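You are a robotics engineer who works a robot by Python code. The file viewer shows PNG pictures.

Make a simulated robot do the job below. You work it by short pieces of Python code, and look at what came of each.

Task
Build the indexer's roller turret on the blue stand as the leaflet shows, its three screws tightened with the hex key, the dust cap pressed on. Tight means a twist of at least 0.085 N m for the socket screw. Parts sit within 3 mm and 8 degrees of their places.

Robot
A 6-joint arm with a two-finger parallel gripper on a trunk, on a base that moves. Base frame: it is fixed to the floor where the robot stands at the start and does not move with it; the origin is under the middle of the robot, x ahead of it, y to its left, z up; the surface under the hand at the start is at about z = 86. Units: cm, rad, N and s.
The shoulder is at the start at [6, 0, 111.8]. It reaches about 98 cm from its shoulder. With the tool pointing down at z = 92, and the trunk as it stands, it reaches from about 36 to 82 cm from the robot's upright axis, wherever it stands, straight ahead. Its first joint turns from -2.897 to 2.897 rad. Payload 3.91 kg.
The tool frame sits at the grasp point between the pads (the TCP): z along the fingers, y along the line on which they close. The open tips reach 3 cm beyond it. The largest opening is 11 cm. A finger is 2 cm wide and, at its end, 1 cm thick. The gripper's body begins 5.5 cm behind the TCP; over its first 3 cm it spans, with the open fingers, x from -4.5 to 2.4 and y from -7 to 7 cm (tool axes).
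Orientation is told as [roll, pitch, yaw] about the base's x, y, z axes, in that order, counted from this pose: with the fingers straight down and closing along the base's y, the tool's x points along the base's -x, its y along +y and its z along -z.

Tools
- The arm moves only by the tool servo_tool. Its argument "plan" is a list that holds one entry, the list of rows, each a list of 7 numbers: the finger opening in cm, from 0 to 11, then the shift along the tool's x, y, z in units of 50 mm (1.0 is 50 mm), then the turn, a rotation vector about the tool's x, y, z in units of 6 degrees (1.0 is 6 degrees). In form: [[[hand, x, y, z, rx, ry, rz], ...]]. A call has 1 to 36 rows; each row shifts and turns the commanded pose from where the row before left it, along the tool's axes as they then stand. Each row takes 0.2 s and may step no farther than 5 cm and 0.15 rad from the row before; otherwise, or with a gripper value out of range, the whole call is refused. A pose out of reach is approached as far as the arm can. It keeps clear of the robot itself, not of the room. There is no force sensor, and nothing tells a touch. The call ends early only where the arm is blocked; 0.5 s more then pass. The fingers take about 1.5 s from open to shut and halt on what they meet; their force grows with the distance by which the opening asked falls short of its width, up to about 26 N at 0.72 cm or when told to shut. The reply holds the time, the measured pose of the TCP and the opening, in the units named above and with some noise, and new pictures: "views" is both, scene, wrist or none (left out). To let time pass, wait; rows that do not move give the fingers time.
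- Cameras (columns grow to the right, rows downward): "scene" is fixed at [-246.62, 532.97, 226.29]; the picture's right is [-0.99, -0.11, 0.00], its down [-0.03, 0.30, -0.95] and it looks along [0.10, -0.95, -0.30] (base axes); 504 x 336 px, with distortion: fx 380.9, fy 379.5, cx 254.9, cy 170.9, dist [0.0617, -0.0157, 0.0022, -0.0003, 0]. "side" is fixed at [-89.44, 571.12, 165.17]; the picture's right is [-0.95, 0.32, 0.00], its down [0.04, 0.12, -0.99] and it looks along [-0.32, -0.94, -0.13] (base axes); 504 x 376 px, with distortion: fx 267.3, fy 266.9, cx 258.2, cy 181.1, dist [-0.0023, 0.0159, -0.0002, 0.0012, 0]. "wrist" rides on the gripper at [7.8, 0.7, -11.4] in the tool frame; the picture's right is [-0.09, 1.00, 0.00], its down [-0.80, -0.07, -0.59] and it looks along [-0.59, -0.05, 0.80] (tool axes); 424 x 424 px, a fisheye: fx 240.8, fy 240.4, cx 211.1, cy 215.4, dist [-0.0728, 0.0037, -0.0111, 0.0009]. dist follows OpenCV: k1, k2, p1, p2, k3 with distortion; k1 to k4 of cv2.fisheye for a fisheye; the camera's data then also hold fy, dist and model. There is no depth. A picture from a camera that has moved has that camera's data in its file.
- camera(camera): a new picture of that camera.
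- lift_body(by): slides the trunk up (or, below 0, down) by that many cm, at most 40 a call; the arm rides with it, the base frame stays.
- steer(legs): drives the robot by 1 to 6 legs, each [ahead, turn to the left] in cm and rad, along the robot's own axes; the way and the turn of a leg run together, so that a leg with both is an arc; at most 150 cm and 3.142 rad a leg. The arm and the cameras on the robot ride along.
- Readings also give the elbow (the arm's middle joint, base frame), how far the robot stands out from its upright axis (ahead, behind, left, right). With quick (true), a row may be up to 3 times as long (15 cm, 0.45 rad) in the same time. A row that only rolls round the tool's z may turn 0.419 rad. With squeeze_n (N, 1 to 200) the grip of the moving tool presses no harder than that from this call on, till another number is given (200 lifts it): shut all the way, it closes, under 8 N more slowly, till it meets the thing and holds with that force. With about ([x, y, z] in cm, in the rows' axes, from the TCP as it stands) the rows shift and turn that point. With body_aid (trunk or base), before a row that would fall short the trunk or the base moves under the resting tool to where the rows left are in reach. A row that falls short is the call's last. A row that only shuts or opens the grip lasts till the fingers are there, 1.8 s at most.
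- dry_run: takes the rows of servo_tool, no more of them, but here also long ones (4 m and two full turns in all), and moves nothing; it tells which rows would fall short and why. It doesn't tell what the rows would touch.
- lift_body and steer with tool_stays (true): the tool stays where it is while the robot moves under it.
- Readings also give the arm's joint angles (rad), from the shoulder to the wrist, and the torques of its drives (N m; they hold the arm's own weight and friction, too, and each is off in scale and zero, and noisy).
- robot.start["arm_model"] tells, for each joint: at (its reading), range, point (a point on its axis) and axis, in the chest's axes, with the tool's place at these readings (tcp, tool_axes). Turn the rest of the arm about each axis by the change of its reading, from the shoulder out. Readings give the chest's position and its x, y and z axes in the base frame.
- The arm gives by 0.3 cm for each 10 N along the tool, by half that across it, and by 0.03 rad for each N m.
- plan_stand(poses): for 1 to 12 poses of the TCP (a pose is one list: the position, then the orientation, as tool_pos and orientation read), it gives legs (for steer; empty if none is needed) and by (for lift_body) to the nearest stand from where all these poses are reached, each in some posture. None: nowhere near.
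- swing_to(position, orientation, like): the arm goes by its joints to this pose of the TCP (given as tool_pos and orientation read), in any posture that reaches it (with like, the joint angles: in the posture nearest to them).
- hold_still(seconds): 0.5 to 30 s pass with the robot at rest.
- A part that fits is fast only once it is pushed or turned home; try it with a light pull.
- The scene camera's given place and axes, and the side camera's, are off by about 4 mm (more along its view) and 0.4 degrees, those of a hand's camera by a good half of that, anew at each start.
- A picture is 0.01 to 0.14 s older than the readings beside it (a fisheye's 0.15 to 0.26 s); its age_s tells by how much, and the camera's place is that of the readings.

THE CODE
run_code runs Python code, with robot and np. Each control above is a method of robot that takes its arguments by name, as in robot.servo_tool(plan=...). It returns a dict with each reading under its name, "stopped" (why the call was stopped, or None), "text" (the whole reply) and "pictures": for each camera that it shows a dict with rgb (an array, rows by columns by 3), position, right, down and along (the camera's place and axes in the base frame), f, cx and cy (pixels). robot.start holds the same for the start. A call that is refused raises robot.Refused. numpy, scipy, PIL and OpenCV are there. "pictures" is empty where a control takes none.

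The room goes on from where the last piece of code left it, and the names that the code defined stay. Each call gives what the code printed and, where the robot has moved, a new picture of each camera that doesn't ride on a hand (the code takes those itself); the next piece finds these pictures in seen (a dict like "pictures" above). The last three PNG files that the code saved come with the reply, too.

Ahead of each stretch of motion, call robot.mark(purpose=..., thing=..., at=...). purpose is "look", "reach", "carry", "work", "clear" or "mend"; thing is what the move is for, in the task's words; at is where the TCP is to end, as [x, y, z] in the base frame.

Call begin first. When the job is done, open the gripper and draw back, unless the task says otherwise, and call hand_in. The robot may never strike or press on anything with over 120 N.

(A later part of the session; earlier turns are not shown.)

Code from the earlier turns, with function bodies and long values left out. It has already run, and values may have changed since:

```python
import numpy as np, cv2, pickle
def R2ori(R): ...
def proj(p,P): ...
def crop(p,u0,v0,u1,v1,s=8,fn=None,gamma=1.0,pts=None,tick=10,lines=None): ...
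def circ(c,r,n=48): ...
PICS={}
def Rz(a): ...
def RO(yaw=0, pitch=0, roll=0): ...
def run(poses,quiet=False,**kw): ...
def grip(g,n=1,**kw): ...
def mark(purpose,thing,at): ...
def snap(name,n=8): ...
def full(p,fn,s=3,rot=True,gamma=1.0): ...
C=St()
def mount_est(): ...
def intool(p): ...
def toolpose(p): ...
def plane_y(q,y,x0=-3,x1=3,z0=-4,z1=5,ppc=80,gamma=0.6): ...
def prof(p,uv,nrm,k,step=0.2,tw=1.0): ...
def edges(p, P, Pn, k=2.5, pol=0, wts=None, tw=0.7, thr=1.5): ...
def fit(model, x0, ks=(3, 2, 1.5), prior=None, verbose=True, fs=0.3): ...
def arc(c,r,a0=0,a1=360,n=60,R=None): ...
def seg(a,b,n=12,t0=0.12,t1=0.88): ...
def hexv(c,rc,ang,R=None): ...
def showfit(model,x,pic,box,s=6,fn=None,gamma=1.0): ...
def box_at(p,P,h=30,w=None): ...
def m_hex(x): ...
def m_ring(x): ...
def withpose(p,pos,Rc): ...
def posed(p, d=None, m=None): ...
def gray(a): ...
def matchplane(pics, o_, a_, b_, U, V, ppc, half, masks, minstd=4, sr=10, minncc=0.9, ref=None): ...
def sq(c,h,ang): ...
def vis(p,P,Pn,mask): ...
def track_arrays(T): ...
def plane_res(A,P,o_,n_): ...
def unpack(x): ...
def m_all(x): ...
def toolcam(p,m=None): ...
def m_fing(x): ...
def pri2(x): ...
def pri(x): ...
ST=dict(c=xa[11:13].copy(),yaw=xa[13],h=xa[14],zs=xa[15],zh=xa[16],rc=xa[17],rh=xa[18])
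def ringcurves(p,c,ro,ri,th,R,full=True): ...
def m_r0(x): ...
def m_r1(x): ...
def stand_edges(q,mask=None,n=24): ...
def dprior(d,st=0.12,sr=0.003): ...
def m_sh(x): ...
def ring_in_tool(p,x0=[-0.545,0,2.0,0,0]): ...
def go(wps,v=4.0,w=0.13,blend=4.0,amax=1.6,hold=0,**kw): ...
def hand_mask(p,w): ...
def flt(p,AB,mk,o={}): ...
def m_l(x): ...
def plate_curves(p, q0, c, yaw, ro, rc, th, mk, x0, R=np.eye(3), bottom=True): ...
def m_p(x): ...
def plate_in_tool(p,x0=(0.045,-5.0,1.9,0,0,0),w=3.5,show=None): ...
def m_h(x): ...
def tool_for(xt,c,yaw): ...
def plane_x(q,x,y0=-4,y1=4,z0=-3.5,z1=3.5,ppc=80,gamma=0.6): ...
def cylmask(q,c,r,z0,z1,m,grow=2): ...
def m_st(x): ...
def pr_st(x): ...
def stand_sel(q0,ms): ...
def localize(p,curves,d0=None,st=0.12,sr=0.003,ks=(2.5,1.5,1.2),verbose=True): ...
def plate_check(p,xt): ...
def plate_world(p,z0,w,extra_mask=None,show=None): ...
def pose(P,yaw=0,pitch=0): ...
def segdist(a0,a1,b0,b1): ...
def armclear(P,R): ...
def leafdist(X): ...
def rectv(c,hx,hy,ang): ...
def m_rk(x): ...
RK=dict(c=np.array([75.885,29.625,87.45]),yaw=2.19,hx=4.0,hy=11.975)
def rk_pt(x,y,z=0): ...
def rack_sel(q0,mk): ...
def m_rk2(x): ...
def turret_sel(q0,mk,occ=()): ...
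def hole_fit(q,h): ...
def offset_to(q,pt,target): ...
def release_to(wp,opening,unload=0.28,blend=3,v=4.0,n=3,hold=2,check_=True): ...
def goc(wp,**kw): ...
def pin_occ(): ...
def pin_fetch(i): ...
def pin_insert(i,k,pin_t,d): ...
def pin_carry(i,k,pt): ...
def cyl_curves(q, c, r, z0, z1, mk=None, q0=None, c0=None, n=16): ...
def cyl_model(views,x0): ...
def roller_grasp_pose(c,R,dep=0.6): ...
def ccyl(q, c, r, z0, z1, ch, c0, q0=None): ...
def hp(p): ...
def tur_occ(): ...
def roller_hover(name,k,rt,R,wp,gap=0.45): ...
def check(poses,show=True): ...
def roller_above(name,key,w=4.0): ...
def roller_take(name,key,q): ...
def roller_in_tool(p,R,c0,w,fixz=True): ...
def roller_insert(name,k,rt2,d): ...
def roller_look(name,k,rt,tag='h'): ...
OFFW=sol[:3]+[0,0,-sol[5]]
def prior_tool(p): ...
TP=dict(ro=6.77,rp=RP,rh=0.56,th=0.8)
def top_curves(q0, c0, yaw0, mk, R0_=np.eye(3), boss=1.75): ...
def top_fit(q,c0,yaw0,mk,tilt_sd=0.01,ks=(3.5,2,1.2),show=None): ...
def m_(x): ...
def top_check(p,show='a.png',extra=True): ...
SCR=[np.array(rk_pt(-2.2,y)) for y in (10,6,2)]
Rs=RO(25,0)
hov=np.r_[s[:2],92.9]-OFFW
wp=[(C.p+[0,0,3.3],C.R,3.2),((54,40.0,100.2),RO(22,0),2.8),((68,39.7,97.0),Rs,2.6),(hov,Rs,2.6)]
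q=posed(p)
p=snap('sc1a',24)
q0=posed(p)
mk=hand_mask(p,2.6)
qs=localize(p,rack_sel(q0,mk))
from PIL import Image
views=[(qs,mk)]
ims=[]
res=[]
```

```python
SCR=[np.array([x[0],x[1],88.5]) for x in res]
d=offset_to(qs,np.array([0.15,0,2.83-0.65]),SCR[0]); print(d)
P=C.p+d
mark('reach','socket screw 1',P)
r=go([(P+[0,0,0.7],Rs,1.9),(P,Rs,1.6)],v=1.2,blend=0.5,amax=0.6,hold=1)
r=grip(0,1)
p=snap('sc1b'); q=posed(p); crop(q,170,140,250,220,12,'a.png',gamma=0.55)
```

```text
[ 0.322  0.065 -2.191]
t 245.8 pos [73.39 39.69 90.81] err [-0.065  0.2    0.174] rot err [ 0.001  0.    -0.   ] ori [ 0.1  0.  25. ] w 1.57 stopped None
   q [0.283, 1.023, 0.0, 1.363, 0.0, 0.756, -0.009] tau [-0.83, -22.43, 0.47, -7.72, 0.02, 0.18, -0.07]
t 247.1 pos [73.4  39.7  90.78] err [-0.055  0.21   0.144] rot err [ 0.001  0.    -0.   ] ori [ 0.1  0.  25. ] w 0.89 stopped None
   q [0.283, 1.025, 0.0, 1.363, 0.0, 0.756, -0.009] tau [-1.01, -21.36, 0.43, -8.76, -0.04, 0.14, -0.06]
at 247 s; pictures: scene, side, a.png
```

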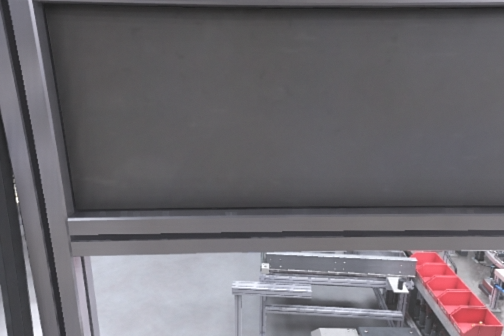

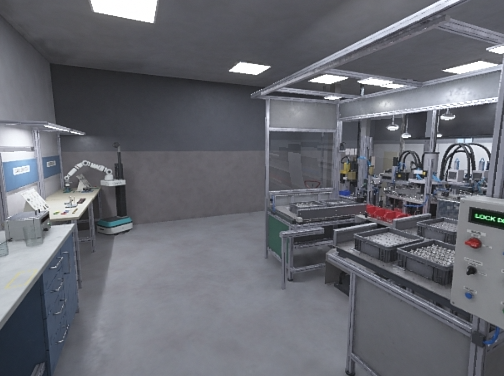

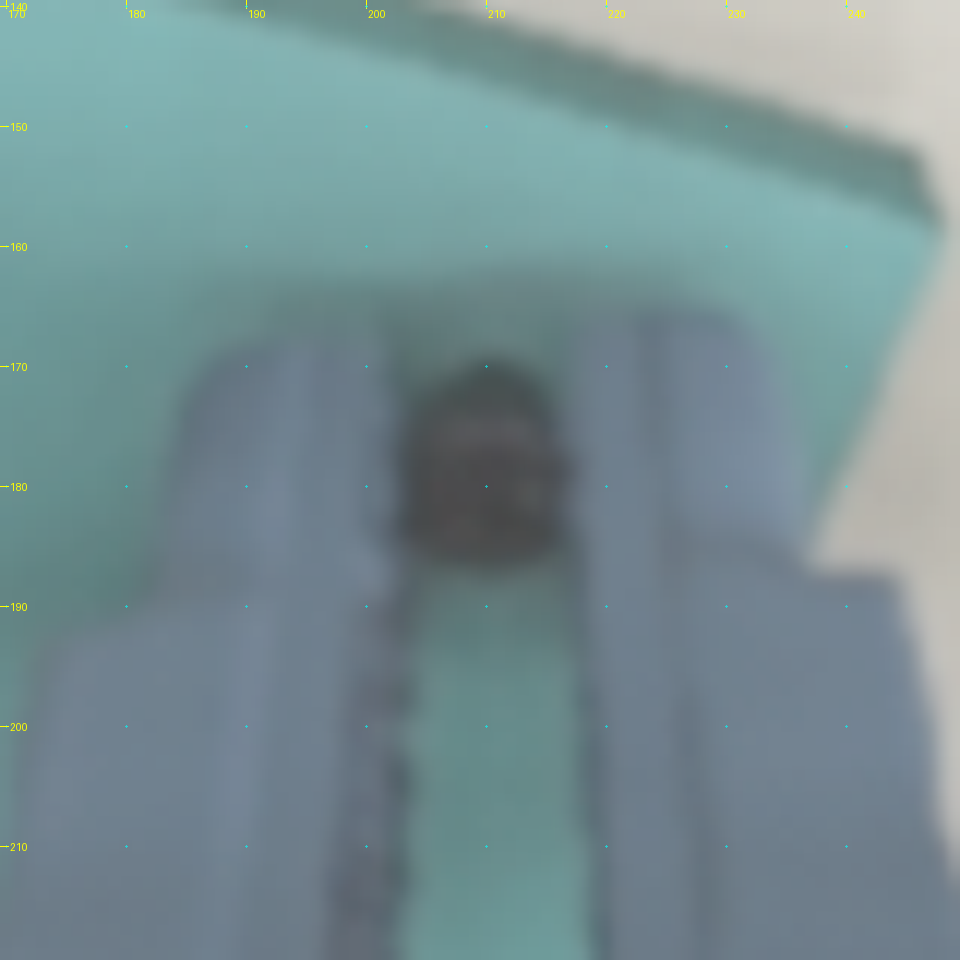

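```python
def hole_w(k): 
    t=np.radians(TP['yaw']+120*k); return TP['c']+2.42*np.array([np.cos(t),np.sin(t),0])
mark('carry','socket screw 1',hole_w(0)+[0,0,3.0])
Pg=C.p.copy(); qg=localize(PICS['sc1b'],rack_sel(posed(PICS['sc1b']),hand_mask(PICS['sc1b'],0.9)))
print('head top in tool',qg['tR'].T@(SCR[0]-qg['tp']), qg['tp']-C.p)
r=go([(Pg+[0,0,2.8],Rs,0)],v=1.5,amax=0.6,hold=2)
p=snap('sc1c',16); q=posed(p); crop(q,170,130,250,210,14,'a.png',gamma=0.55)
```

```text
fit [-0.12  -0.093 -0.033 -0.001 -0.     0.003] med|r| 0.067 n 61 sd [0.014 0.025 0.044 0.002 0.003 0.001]
head top in tool [0.132 0.032 2.181] [0.029 0.058 0.045]
t 248.4 pos [73.5  39.62 93.49] err [0.045 0.13  0.054] rot err [ 0.     0.001 -0.   ] ori [ 0.1  0.1 25. ] w 0.89 stopped None
   q [0.284, 0.976, 0.0, 1.374, 0.0, 0.792, -0.01] tau [-0.72, -21.39, 0.64, -8.97, 0.04, 0.1, -0.04]
at 248 s; pictures: scene, side, a.png
```

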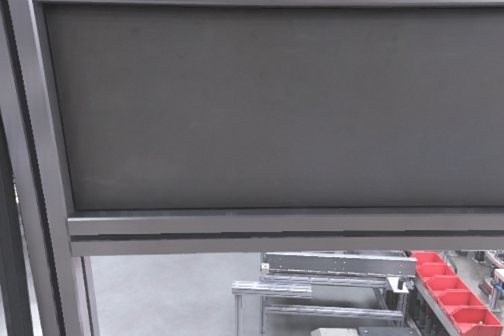

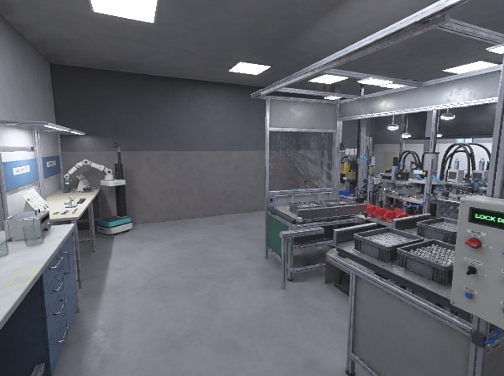

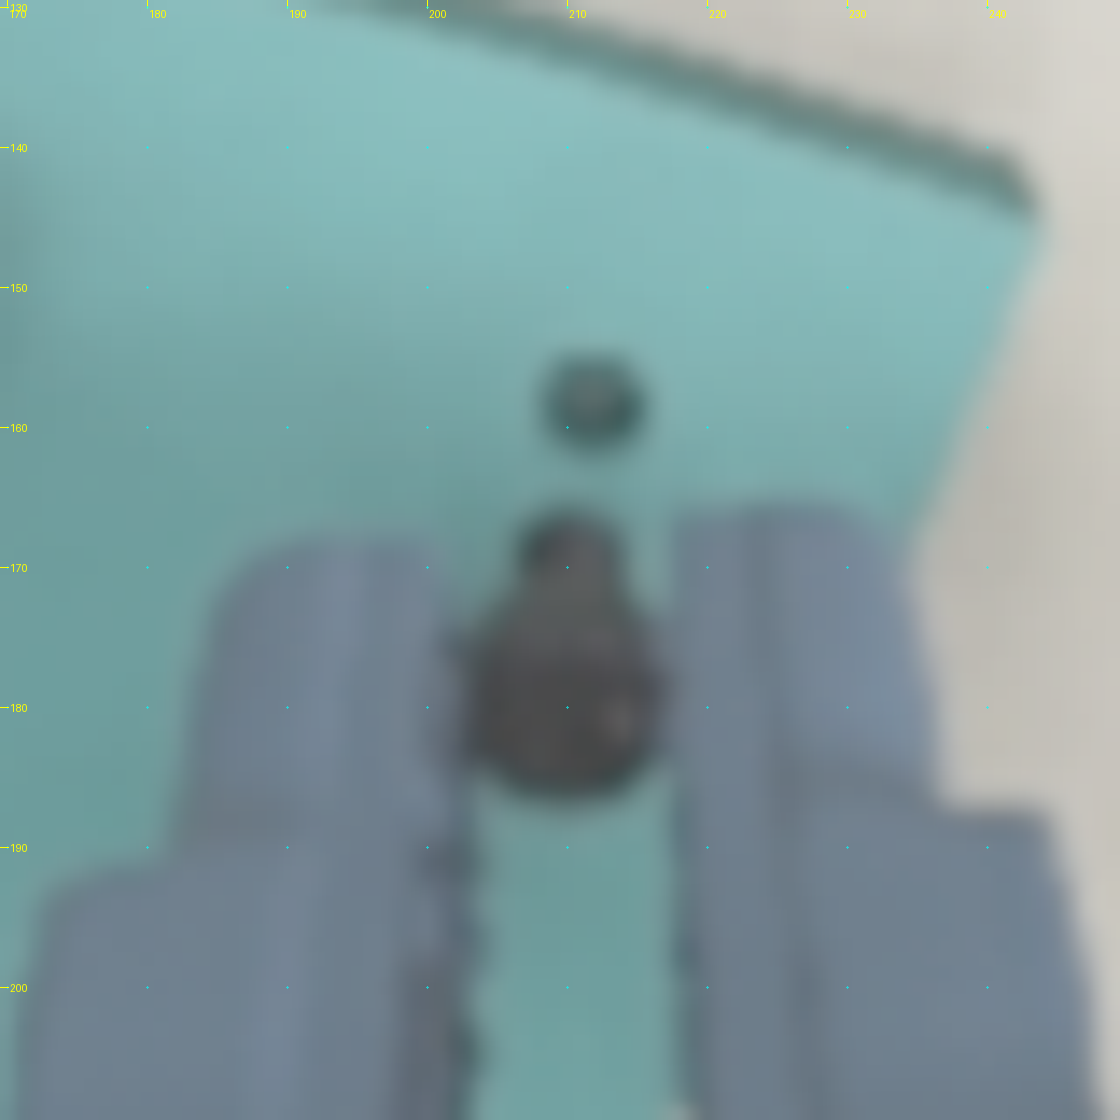

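```python
def screw_fit(p,x0=(0.13,0.03,0.13,0.03,3.9),z1=2.18,show='a.png'):
    tc=dict(toolcam(p)); tc['rgb']=p['rgb']
    def m(x):
        A,B=arc([x[0],x[1],z1],0.455,180-55,180+55,14)
        A2,B2=arc([x[2],x[3],x[4]],0.255,-80,80,14)
        return [(tc,A,B,dict(thr=3)),(tc,A2,B2,dict(thr=3))]
    x=fit(m,np.array(x0,float),ks=(3,2,1.5),prior=lambda x:np.array([0.3*(x[2]-x[0])/0.01]))
    if show: crop(tc,190,150,230,195,24,show,gamma=0.55,pts=np.concatenate([m_[1] for m_ in m(x)]))
    return x
xs=screw_fit(PICS['sc1c'])
qh=localize(PICS['sc1c'],rack_sel(posed(PICS['sc1c']),hand_mask(PICS['sc1c'],0.9)))
xh=fit(lambda x:[(qh,*arc([x[0],x[1],87.45],x[2],0,360,24),dict(thr=3))],np.array([73.35,39.52,0.3]),ks=(2,1.5))
crop(qh,200,148,224,168,40,'b.png',gamma=0.8,pts=np.r_[circ([xh[0],xh[1],87.45],xh[2]),circ([xh[0],xh[1],86.85],xh[2])[::2]])
```

```text
fit [ 0.157 -0.018  0.157 -0.004  3.952] med|r| 0.074 n 29 sd [0.008 0.012 0.013 0.012 0.034]
fit [ 0.17  -0.131 -0.117  0.    -0.001  0.004] med|r| 0.049 n 65 sd [0.022 0.035 0.056 0.003 0.003 0.001]
fit [73.629 39.535  0.291] med|r| 0.041 n 24 sd [0.008 0.007 0.005]
at 248 s; pictures: a.png, b.png
```

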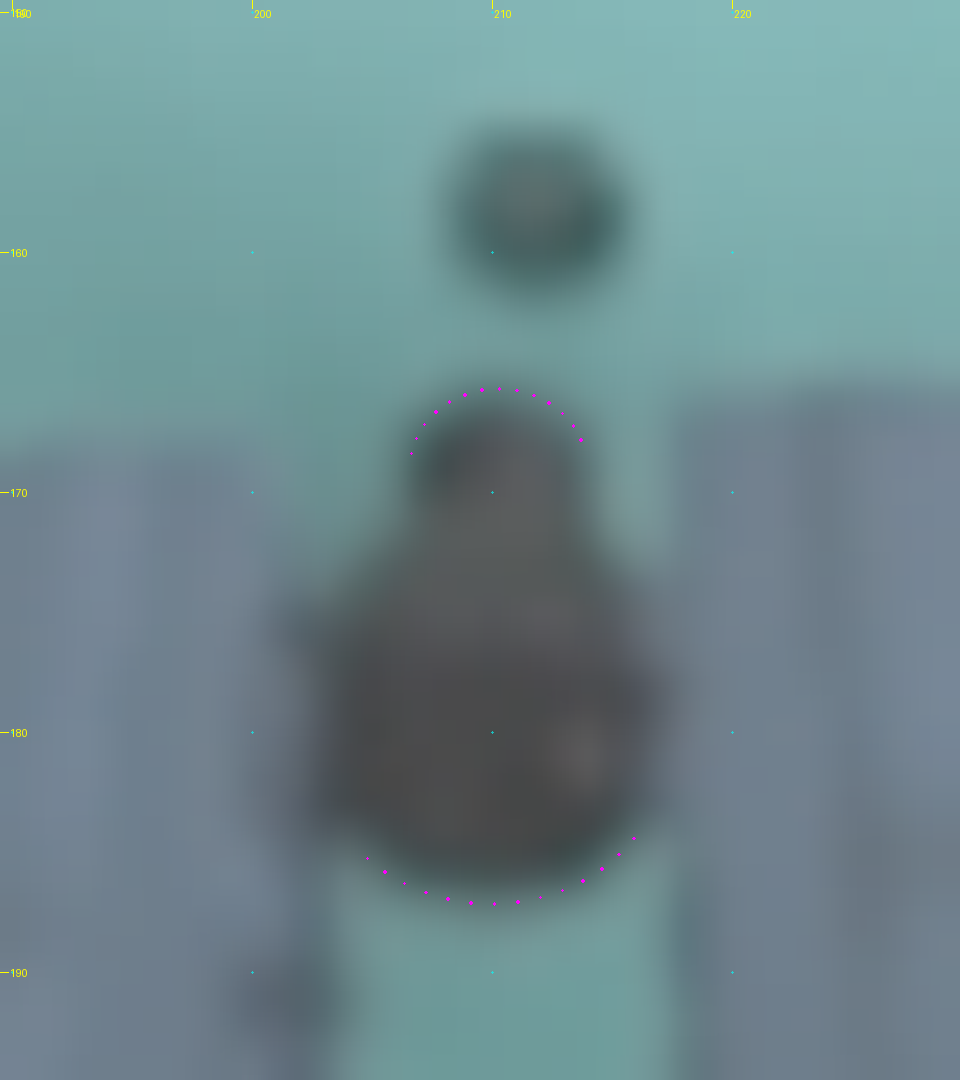

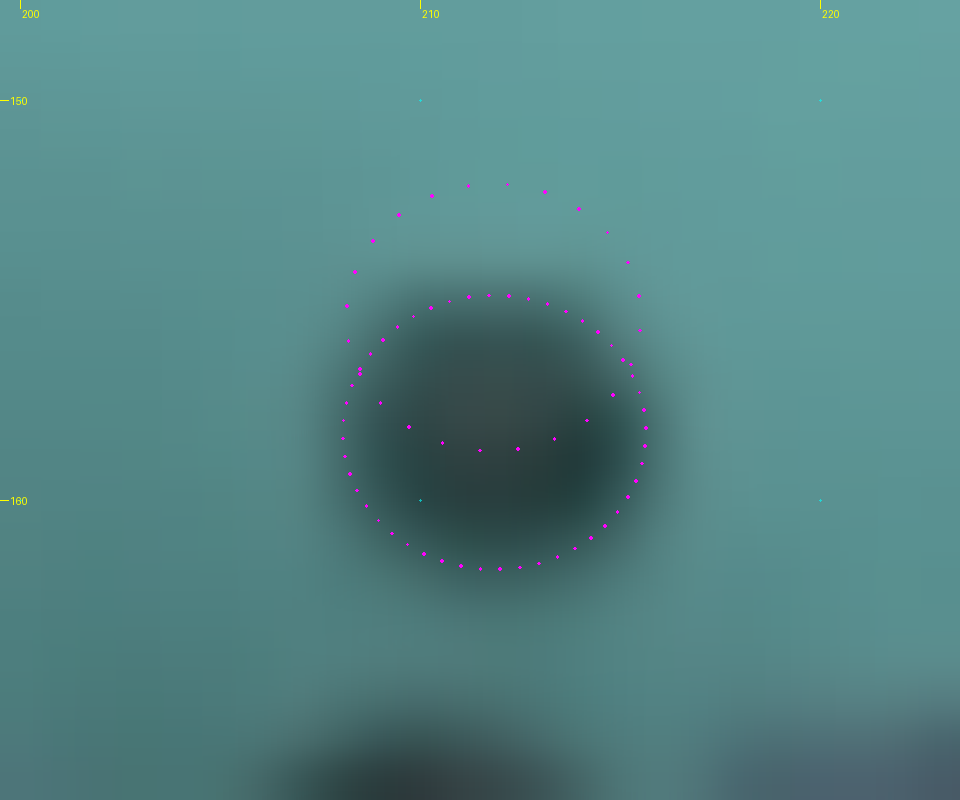

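```python
stip=np.array([xs[2],xs[3],xs[4]])
R1=RO(36,0); H=hole_w(0)
tgt=H+[0,0,0.5]-R1@stip-OFFW; print(H,tgt)
wp=[((71.5,39.6,96.5),RO(26,0),0),((56,41.0,99.6),RO(32,0),0),(tgt+[0.8,0.1,0.9],R1,0),(tgt,R1,0)]
r=goc(wp,v=4.0,blend=3,amax=1.2,hold=2)
p=snap('sc1d',12); q=posed(p); crop(q,85,30,335,260,5,'a.png',gamma=0.8,pts=np.concatenate([circ(hole_w(k),0.3) for k in range(3)]+[circ(TP['c'],TP['ro'])]))
```

```text
[46.214 41.182 93.83 ] [46.162 41.169 98.209]
{'fore': 8.59, 'wrist': 8.47, 'body': 6.18, 'cam': 6.81, 'fing': 12.58, 'wall': 13.69, 'limit': 0.37, 'reach': -0.0, 'table': 5.06, 'dq': 0.12, 'q5min': 0.43} [-0.02  0.52  0.    2.19  0.    0.43  0.11]
t 251.1 pos [46.14 41.28 98.31] err [-0.022  0.111  0.101] rot err [ 0.002 -0.004  0.005] ori [-0.1 -0.2 36.3] w 0.89 stopped None
   q [-0.028, 0.522, 0.0, 2.19, -0.007, 0.428, 0.117] tau [-0.01, -14.34, 0.19, -5.98, 0.09, 0.22, -0.14]
at 251 s; pictures: scene, side, a.png
```

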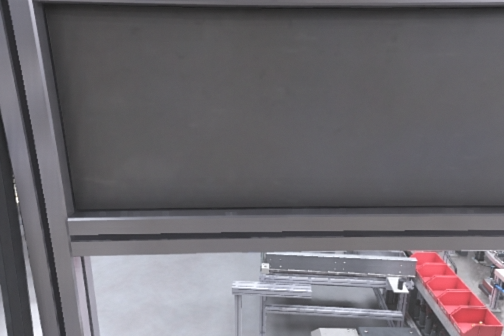

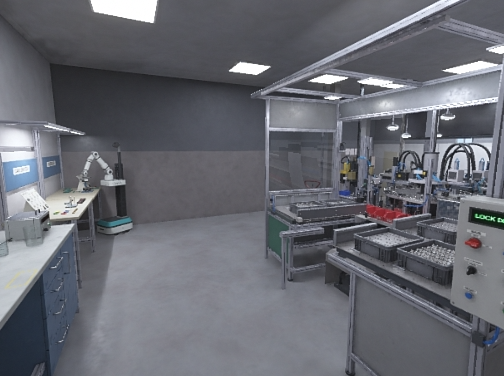

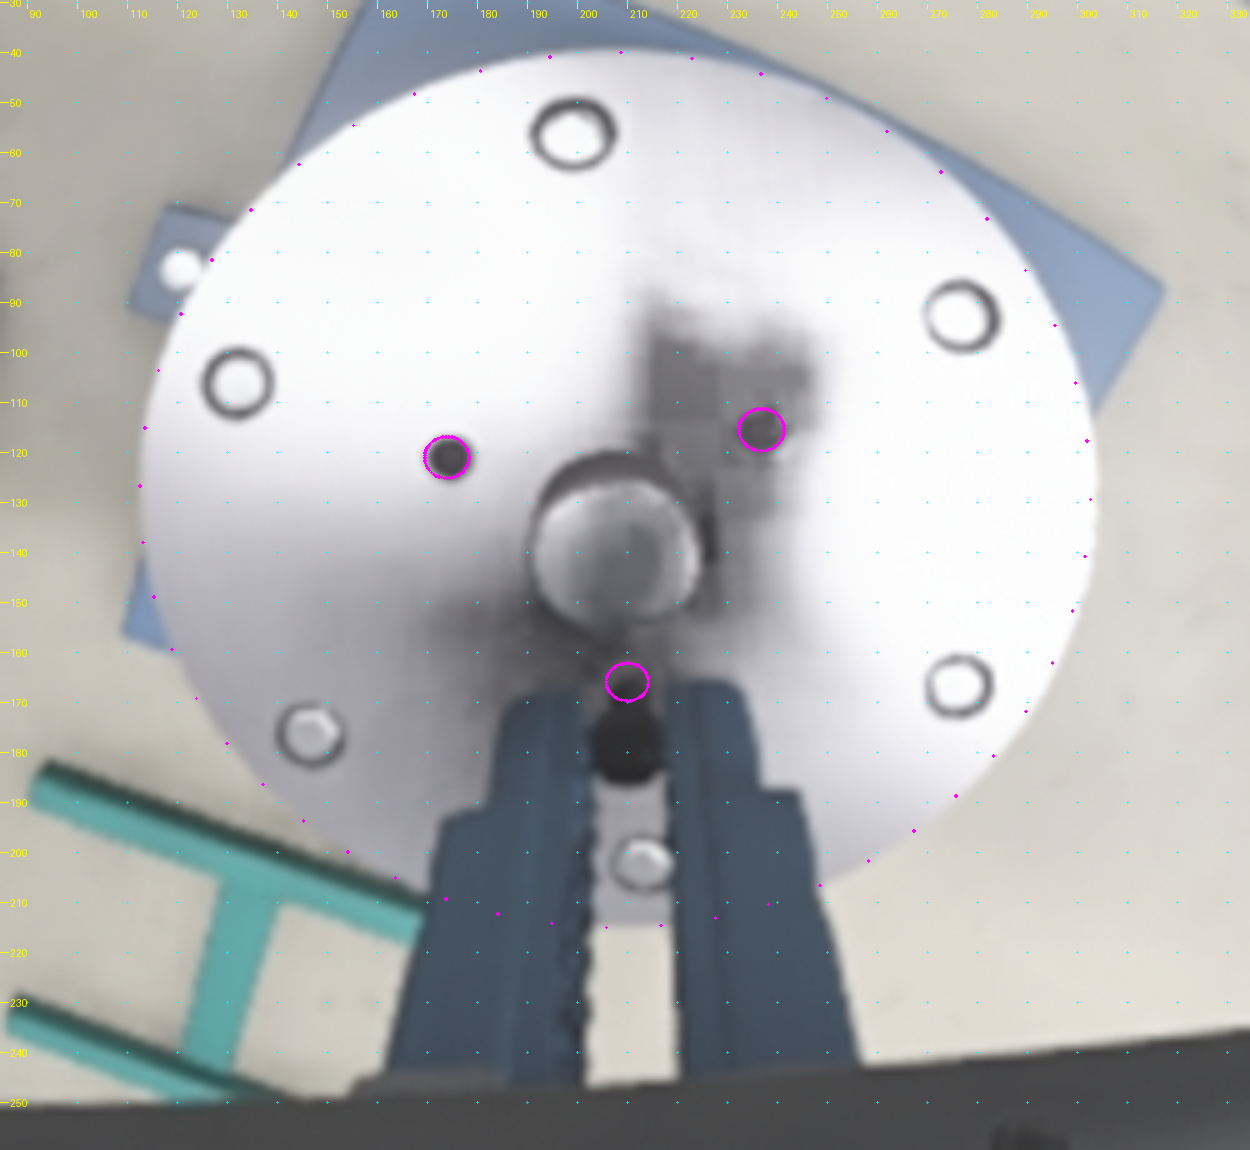

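```python
TP['rs']=2.42
def plate_loc(p,mk,screws=(),show='a.png',free=False,verbose=True,boss_h=1.75,extra_mask=None,sr=0.003):
    q0=posed(p); c0=TP['c']; cam=q0['position']
    m1=cylmask(q0,c0,1.25,c0[2],c0[2]+boss_h,mk,1)
    for k in screws: m1=cylmask(q0,hole_w(k),0.5,c0[2],c0[2]+1.0,m1,1)
    A,B=arc([0,0,0],1.0,0,360,90); W=A*TP['ro']+c0; f=((cam-W)*(W-c0)).sum(1)/TP['ro']/np.linalg.norm(cam-W,axis=1)
    oko=vis(q0,W,None,m1)&((f<0.03)|(f>0.25)); Ao,Bo=A[oko],B[oko]
    Ah,Bh=arc([0,0,0],1.0,0,360,16)
    def hc(k,R,yaw,step): t=np.radians(yaw+step*k); return R*np.array([np.cos(t),np.sin(t),0])
    pins=[k for k in range(6) if vis(q0,Ah*0.55+hc(k,TP['rp'],TP['yaw'],60)+c0,None,m1).all()]
    shs=[k for k in range(3) if vis(q0,Ah*0.3+hc(k,TP['rs'],TP['yaw'],120)+c0,None,m1).all()]
    ms=cylmask(q0,ST['c'],6.85,89.9,93.85,mk); st_=stand_sel(q0,ms)
    def m(x):
        q=posed(p,x[:6]); c=c0+x[9:12]; yaw=TP['yaw']+x[12]; out=[(q,Ao*x[6]+c,Bo*x[6]+c,dict(thr=2))]
        for k in pins: cc=c+hc(k,TP['rp'],yaw,60); out.append((q,Ah*x[7]+cc,Bh*x[7]+cc,dict(thr=3)))
        for k in shs: cc=c+hc(k,TP['rs']+x[13],yaw,120); out.append((q,Ah*x[8]+cc,Bh*x[8]+cc,dict(thr=3)))
        return out+[(q,A_,B_,o_) for A_,B_,o_ in st_]
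    x0=np.r_[np.zeros(6),TP['ro']+0.03,0.55,0.29,0,0,0,0,0]
    sd=np.array([.1,.1,.1,0.5,0.03]) if free else np.array([.02,.02,.02,0.1,0.002])
    x=fit(m,x0,ks=(2.0,1.2,1.0),prior=lambda x:np.r_[dprior(x[:6],0.12,sr),0.3*(x[6]-x0[6])/0.05,0.3*(x[7]-.55)/.05,0.3*(x[8]-.29)/.03,0.3*x[9:]/sd],verbose=verbose)
    q=posed(p,x[:6]); q['x']=x; q['c']=c0+x[9:12]; q['yaw']=TP['yaw']+x[12]
    q['holes']=[q['c']+hc(k,TP['rs']+x[13],q['yaw'],120) for k in range(3)]
    if show: crop(q,85,20,335,250,5,show,gamma=0.8,pts=np.concatenate([m_[1] for m_ in m(x)]+[circ(h,0.29) for h in q['holes']]))
    if verbose: print('tool',q['tp'].round(3),'tool-cmd',(q['tp']-C.p).round(3),'ori',np.degrees(R2ori(q['tR'])).round(2),'plate',q['c'].round(3),round(q['yaw'],2))
    return q
p=PICS['sc1d']; q=plate_loc(p,hand_mask(p,0.3),free=True)
tipw=q['tp']+q['tR']@stip; print(tipw, q['holes'][0]-tipw)
```

```text
fit [-0.01  -0.011 -0.016 -0.001 -0.005 -0.001  6.809  0.544  0.306 -0.002  0.009 -0.015 -0.025 -0.027] med|r| 0.102 n 232 sd [0.031 0.03  0.027 0.002 0.003 0.001 0.007 0.004 0.005 0.02  0.02  0.028 0.087 0.007]
tool [46.298 41.279 98.3  ] tool-cmd [0.137 0.11  0.091] ori [-0.31 -0.38 36.05] plate [44.258 39.764 93.815] 36.11
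[46.207 41.181 94.347] [-0.016 -0.007 -0.531]
at 251 s; pictures: a.png
```

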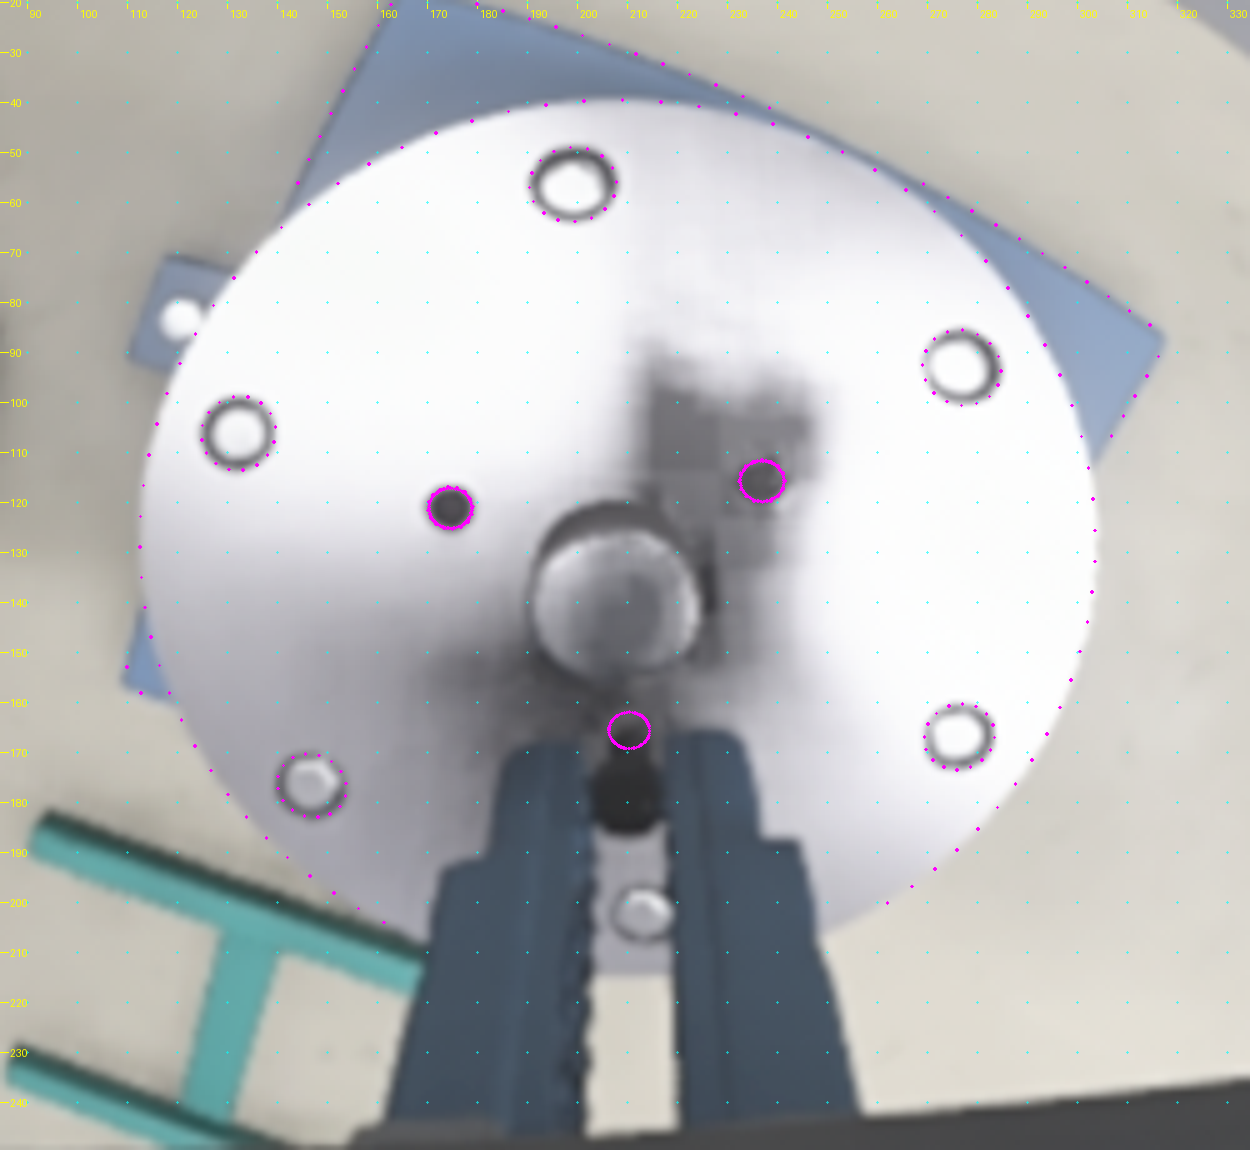

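```python
TP['c']=np.array([44.258,39.762,93.82]); TP['yaw']=36.12; TP['rs']=2.395
def hole_w(k): 
    t=np.radians(TP['yaw']+120*k); return TP['c']+TP['rs']*np.array([np.cos(t),np.sin(t),0])
d=q['holes'][0]-tipw; P=C.p+d
r=run([(P+[0,0,z],R1,0) for z in (0.3,0.1,-0.1,-0.3,-0.3,-0.3)])
p=snap('sc1e',12); q=plate_loc(p,hand_mask(p,0.3),show=None); tipw=q['tp']+q['tR']@stip; print(tipw, q['holes'][0]-tipw)
crop(q,190,150,230,195,24,'a.png',gamma=0.55,pts=circ(q['holes'][0],0.3))
```

```text
t 252.4 pos [46.17 41.26 97.34] err [ 0.024  0.098 -0.037] rot err [-0.001 -0.005  0.001] ori [-0.2 -0.2 36. ] w 0.89 stopped None
   q [-0.028, 0.541, 0.0, 2.19, -0.007, 0.408, 0.117] tau [-0.94, -14.82, 0.61, -5.46, 0.03, 0.24, -0.09]
fit [ 0.009 -0.014  0.009  0.    -0.003  0.     6.803  0.544  0.318  0.008  0.004 -0.01  -0.014 -0.   ] med|r| 0.1 n 231 sd [0.022 0.02  0.023 0.002 0.002 0.001 0.006 0.003 0.006 0.014 0.014 0.021 0.063 0.002]
tool [46.315 41.276 97.445] tool-cmd [0.169 0.114 0.068] ori [-0.23 -0.27 36.04] plate [44.266 39.766 93.81 ] 36.11
[46.214 41.178 93.493] [-0.014 -0.001  0.318]
at 252 s; pictures: scene, side, a.png
```

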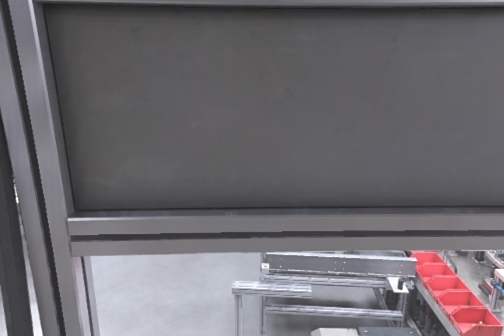

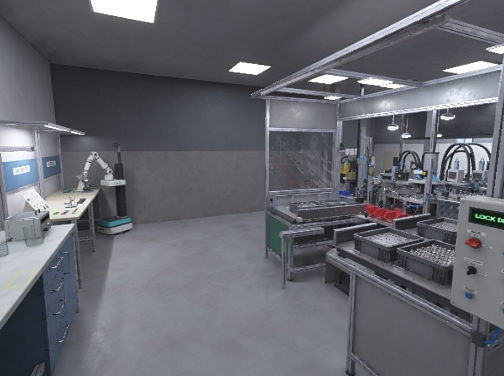

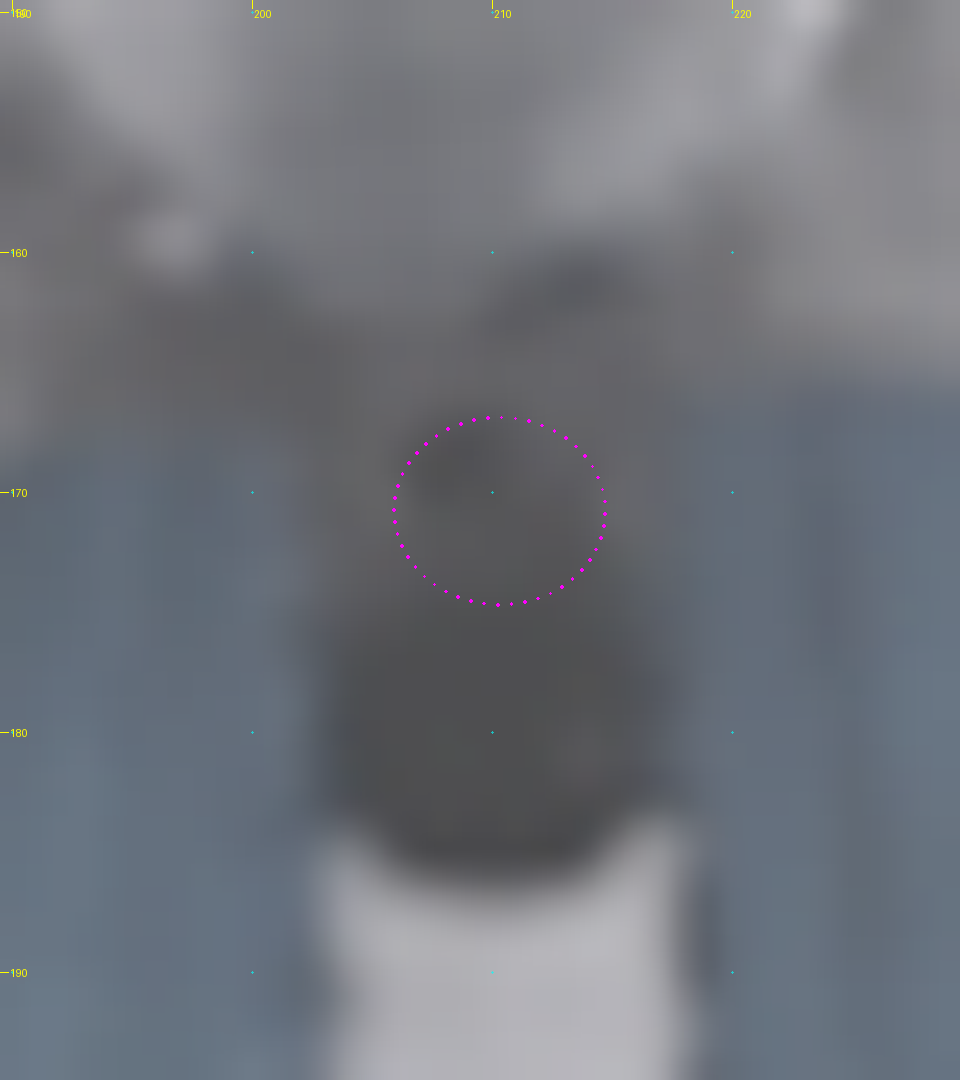

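```python
P=C.p.copy()
r=run([(P+[0,0,z],R1,0) for z in (-0.25,-0.48,-0.64,-0.73,-0.73,-0.73)])
p=snap('sc1f',12); q=plate_loc(p,hand_mask(p,0.3),show=None); tipw=q['tp']+q['tR']@stip; print(tipw, q['holes'][0]-tipw)
print(screw_fit(p,x0=xs,show=None))
crop(q,190,150,230,195,24,'a.png',gamma=0.55,pts=circ(q['holes'][0],0.3))
```

```text
t 253.7 pos [46.27 41.38 96.89] err [0.124 0.218 0.243] rot err [-0.    -0.006  0.001] ori [-0.2 -0.3 36. ] w 0.89 stopped None
   q [-0.028, 0.553, 0.0, 2.189, -0.01, 0.394, 0.12] tau [-1.68, -12.57, 0.51, -3.38, 0.14, 0.49, -0.09]
fit [ 0.02  -0.052  0.171 -0.    -0.004 -0.001  6.805  0.545  0.319  0.009  0.003 -0.009 -0.021 -0.   ] med|r| 0.117 n 224 sd [0.022 0.019 0.023 0.001 0.002 0.001 0.007 0.003 0.005 0.015 0.014 0.02  0.066 0.002]
tool [46.353 41.28  96.978] tool-cmd [0.207 0.117 0.331] ori [-0.3  -0.42 36.  ] plate [44.267 39.765 93.811] 36.1
[46.263 41.184 93.025] [-0.061 -0.009  0.786]
fit [ 0.162 -0.011  0.162  0.     3.425] med|r| 0.136 n 29 sd [0.008 0.014 0.013 0.017 0.039]
[ 0.162 -0.011  0.162  0.     3.425]
at 254 s; pictures: scene, side, a.png
```

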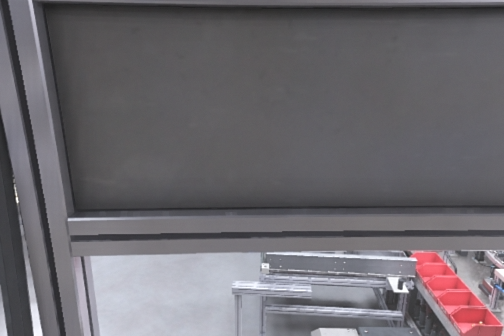

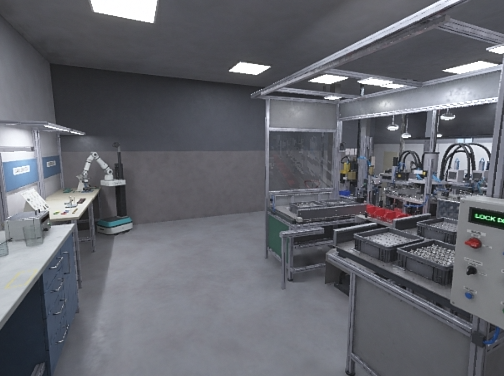

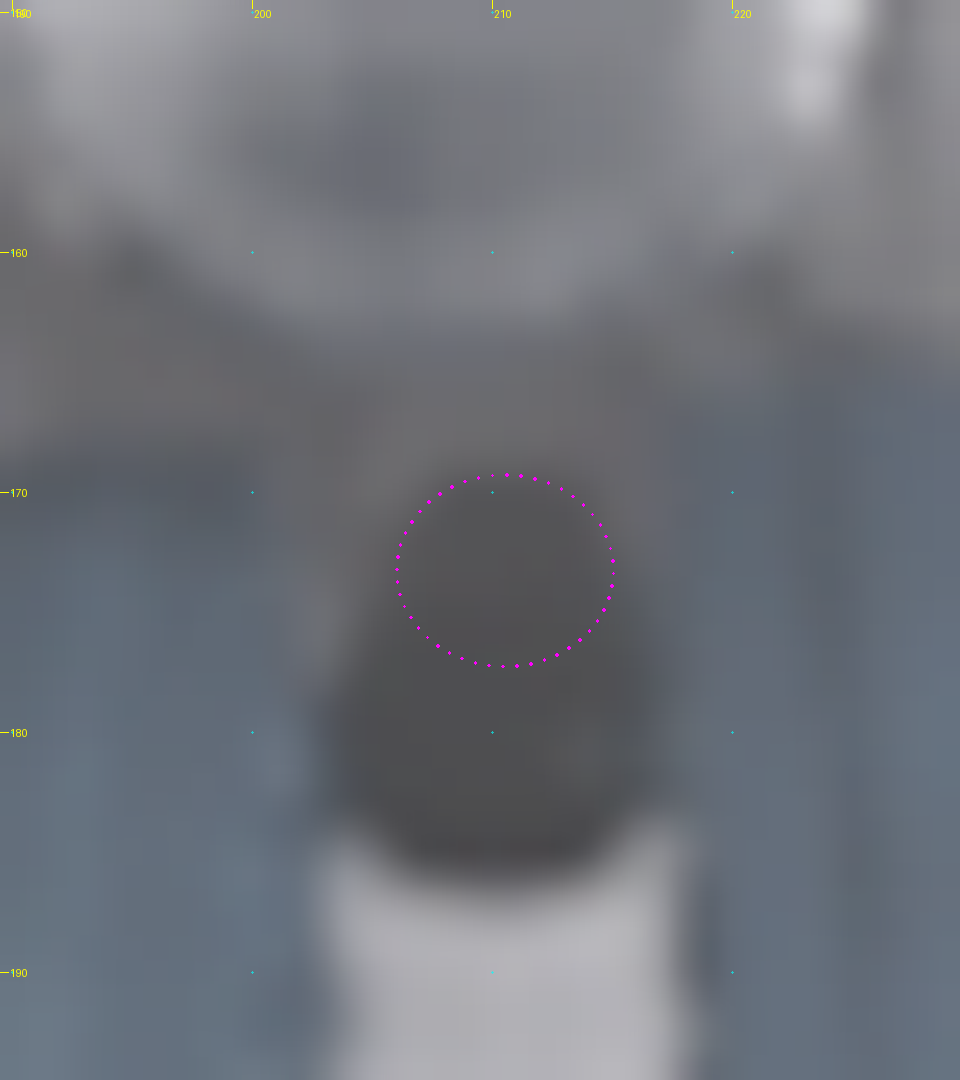

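```python
s=SCR[1]; Rs=RO(6,0)
hov=np.r_[s[:2],92.4]-Rs@np.array([0.15,0,0])-np.array([0.03,0.08,0.05])
mark('reach','socket screw 2',hov)
wp=[(C.p+[0,0,2.2],C.R,1.7),((56,39.8,99.0),RO(24,0),2.0),((69.5,36.6,95.5),Rs,2.0),(hov,Rs,2.0)]
r=release_to(wp,1.7,unload=0.28,blend=1.8,hold=2)
def head_meas(name,s,w=2.0):
    p=snap(name,12); q=posed(p); mk=hand_mask(p,w)
    x0=np.array([s[0],s[1]]); 
    def m(x):
        return [(q,A,B,dict(thr=4)) for A,B in cyl_curves(q,x,0.458,87.95,88.5,c0=x0)]
    x=fit(m,x0,ks=(3,2,1.5))
    crop(q,180,140,240,200,16,'a.png',gamma=0.6,pts=np.concatenate([m_[1] for m_ in m(x)]))
    return q,np.r_[x,88.5]
q,sw=head_meas('sc2a',s); print(sw-s, offset_to(q,np.array([0.15,0,2.18]),sw))
```

```text
{'fore': 5.83, 'wrist': 6.2, 'body': 4.16, 'cam': 6.66, 'fing': 10.35, 'wall': 15.27, 'limit': 0.37, 'reach': -0.0, 'table': 3.29, 'dq': 0.11, 'q5min': 0.42} [ 0.34  0.96  0.    1.44 -0.    0.74  0.26]
t 257.1 pos [73.61 35.53 92.28] err [-0.005  0.086 -0.07 ] rot err [-0.001 -0.     0.001] ori [-0.1  0.   6.1] w 1.99 stopped None
   q [0.344, 0.967, 0.0, 1.435, -0.003, 0.742, 0.265] tau [-1.36, -21.59, 0.35, -8.45, -0.09, 0.14, 0.02]
fit [73.582 35.65 ] med|r| 0.135 n 44 sd [0.008 0.006]
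[0.086 0.142 0.   ] [-0.048  0.111 -1.708]
at 257 s; pictures: scene, side, a.png
```

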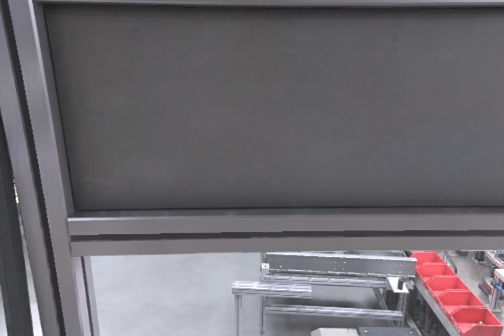

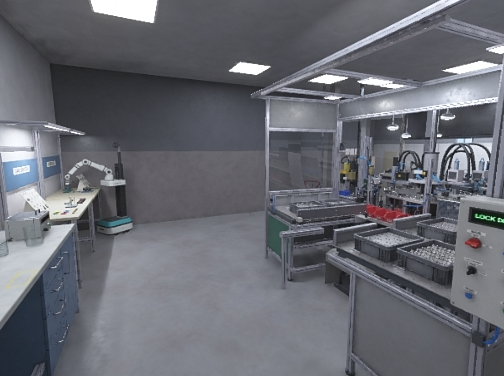

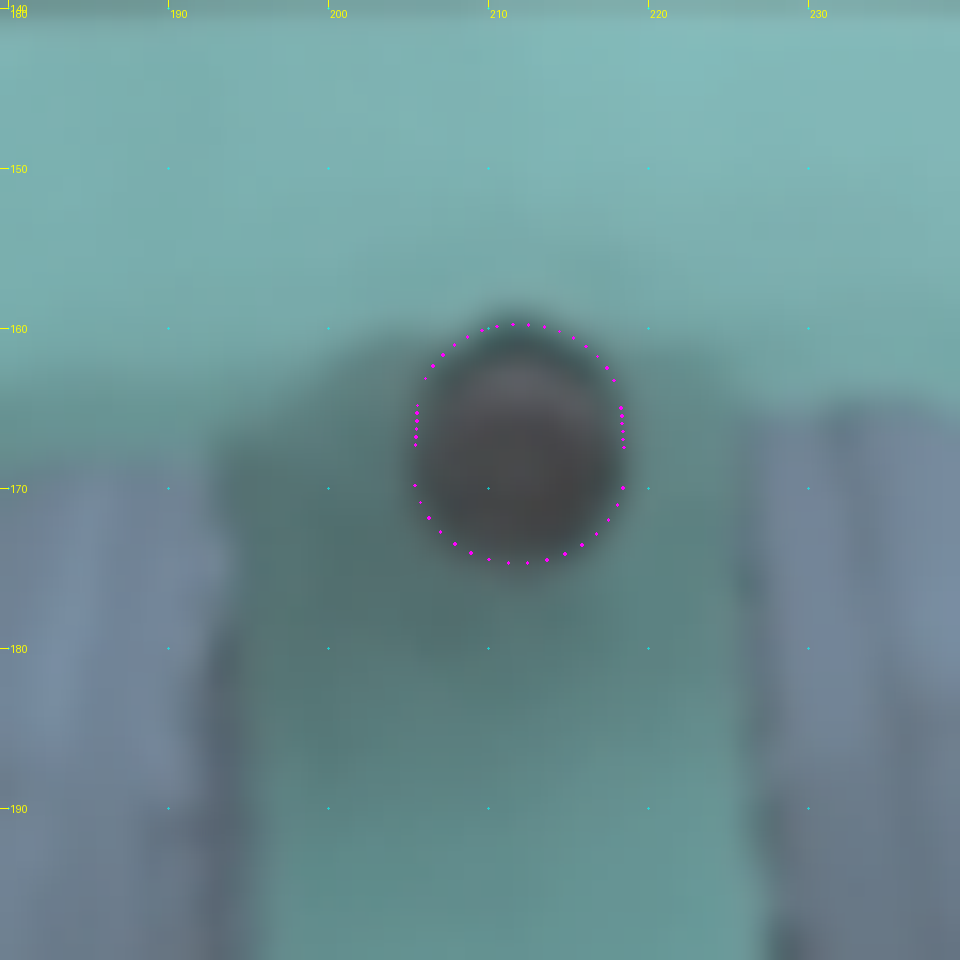

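```python
d=offset_to(q,np.array([0.0,0,2.18]),sw); P=C.p+d
mark('reach','socket screw 2',P)
r=go([(P+[0,0,0.7],Rs,1.8),(P,Rs,1.6)],v=1.2,blend=0.5,amax=0.6,hold=1)
r=grip(0,1)
p=snap('sc2b',12); qg=localize(p,rack_sel(posed(p),hand_mask(p,0.9))); ht=qg['tR'].T@(SCR[1]-qg['tp']); print('head top in tool',ht,qg['tp']-C.p)
assert 0.8<C.r['gripper_width' if 'gripper_width' in C.r else [k for k in C.r if 'open' in k or 'width' in k][0]]<1.0
mark('carry','socket screw 2',hole_w(1)+[0,0,3.1])
r=go([(C.p+[0,0,2.2],Rs,0)],v=1.5,amax=0.6,hold=2)
p=snap('sc2c',16); xs=screw_fit(p,x0=(0,0,0,0,3.95))
```

```text
t 258.2 pos [73.47 35.69 90.53] err [ 0.052  0.151 -0.111] rot err [-0.003 -0.     0.001] ori [-0.2  0.   6.1] w 1.59 stopped None
   q [0.34, 0.993, 0.0, 1.435, -0.003, 0.716, 0.269] tau [-1.32, -21.07, 0.56, -8.36, -0.04, 0.31, -0.08]
t 258.8 pos [73.49 35.71 90.5 ] err [ 0.072  0.171 -0.141] rot err [-0.003  0.002  0.001] ori [-0.2  0.1  6.1] w 0.87 stopped None
   q [0.339, 0.995, 0.0, 1.433, -0.003, 0.716, 0.269] tau [-1.22, -21.61, 0.56, -7.79, -0.04, 0.18, 0.02]
fit [-0.092 -0.065 -0.117 -0.    -0.007  0.003] med|r| 0.07 n 86 sd [0.013 0.029 0.034 0.003 0.002 0.001]
head top in tool [ 0.009 -0.104  2.013] [ 0.061  0.079 -0.129]
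t 260.3 pos [73.5  35.69 92.77] err [ 0.082  0.151 -0.071] rot err [-0.003  0.002  0.001] ori [-0.2  0.1  6.1] w 0.86 stopped None
   q [0.34, 0.955, 0.0, 1.443, -0.003, 0.745, 0.269] tau [-1.35, -20.97, 0.27, -8.66, 0.02, 0.26, -0.02]
fit [-0.067 -0.025 -0.067 -0.045  3.958] med|r| 0.102 n 29 sd [0.008 0.014 0.013 0.012 0.036]
at 260 s; pictures: scene, side, a.png
```

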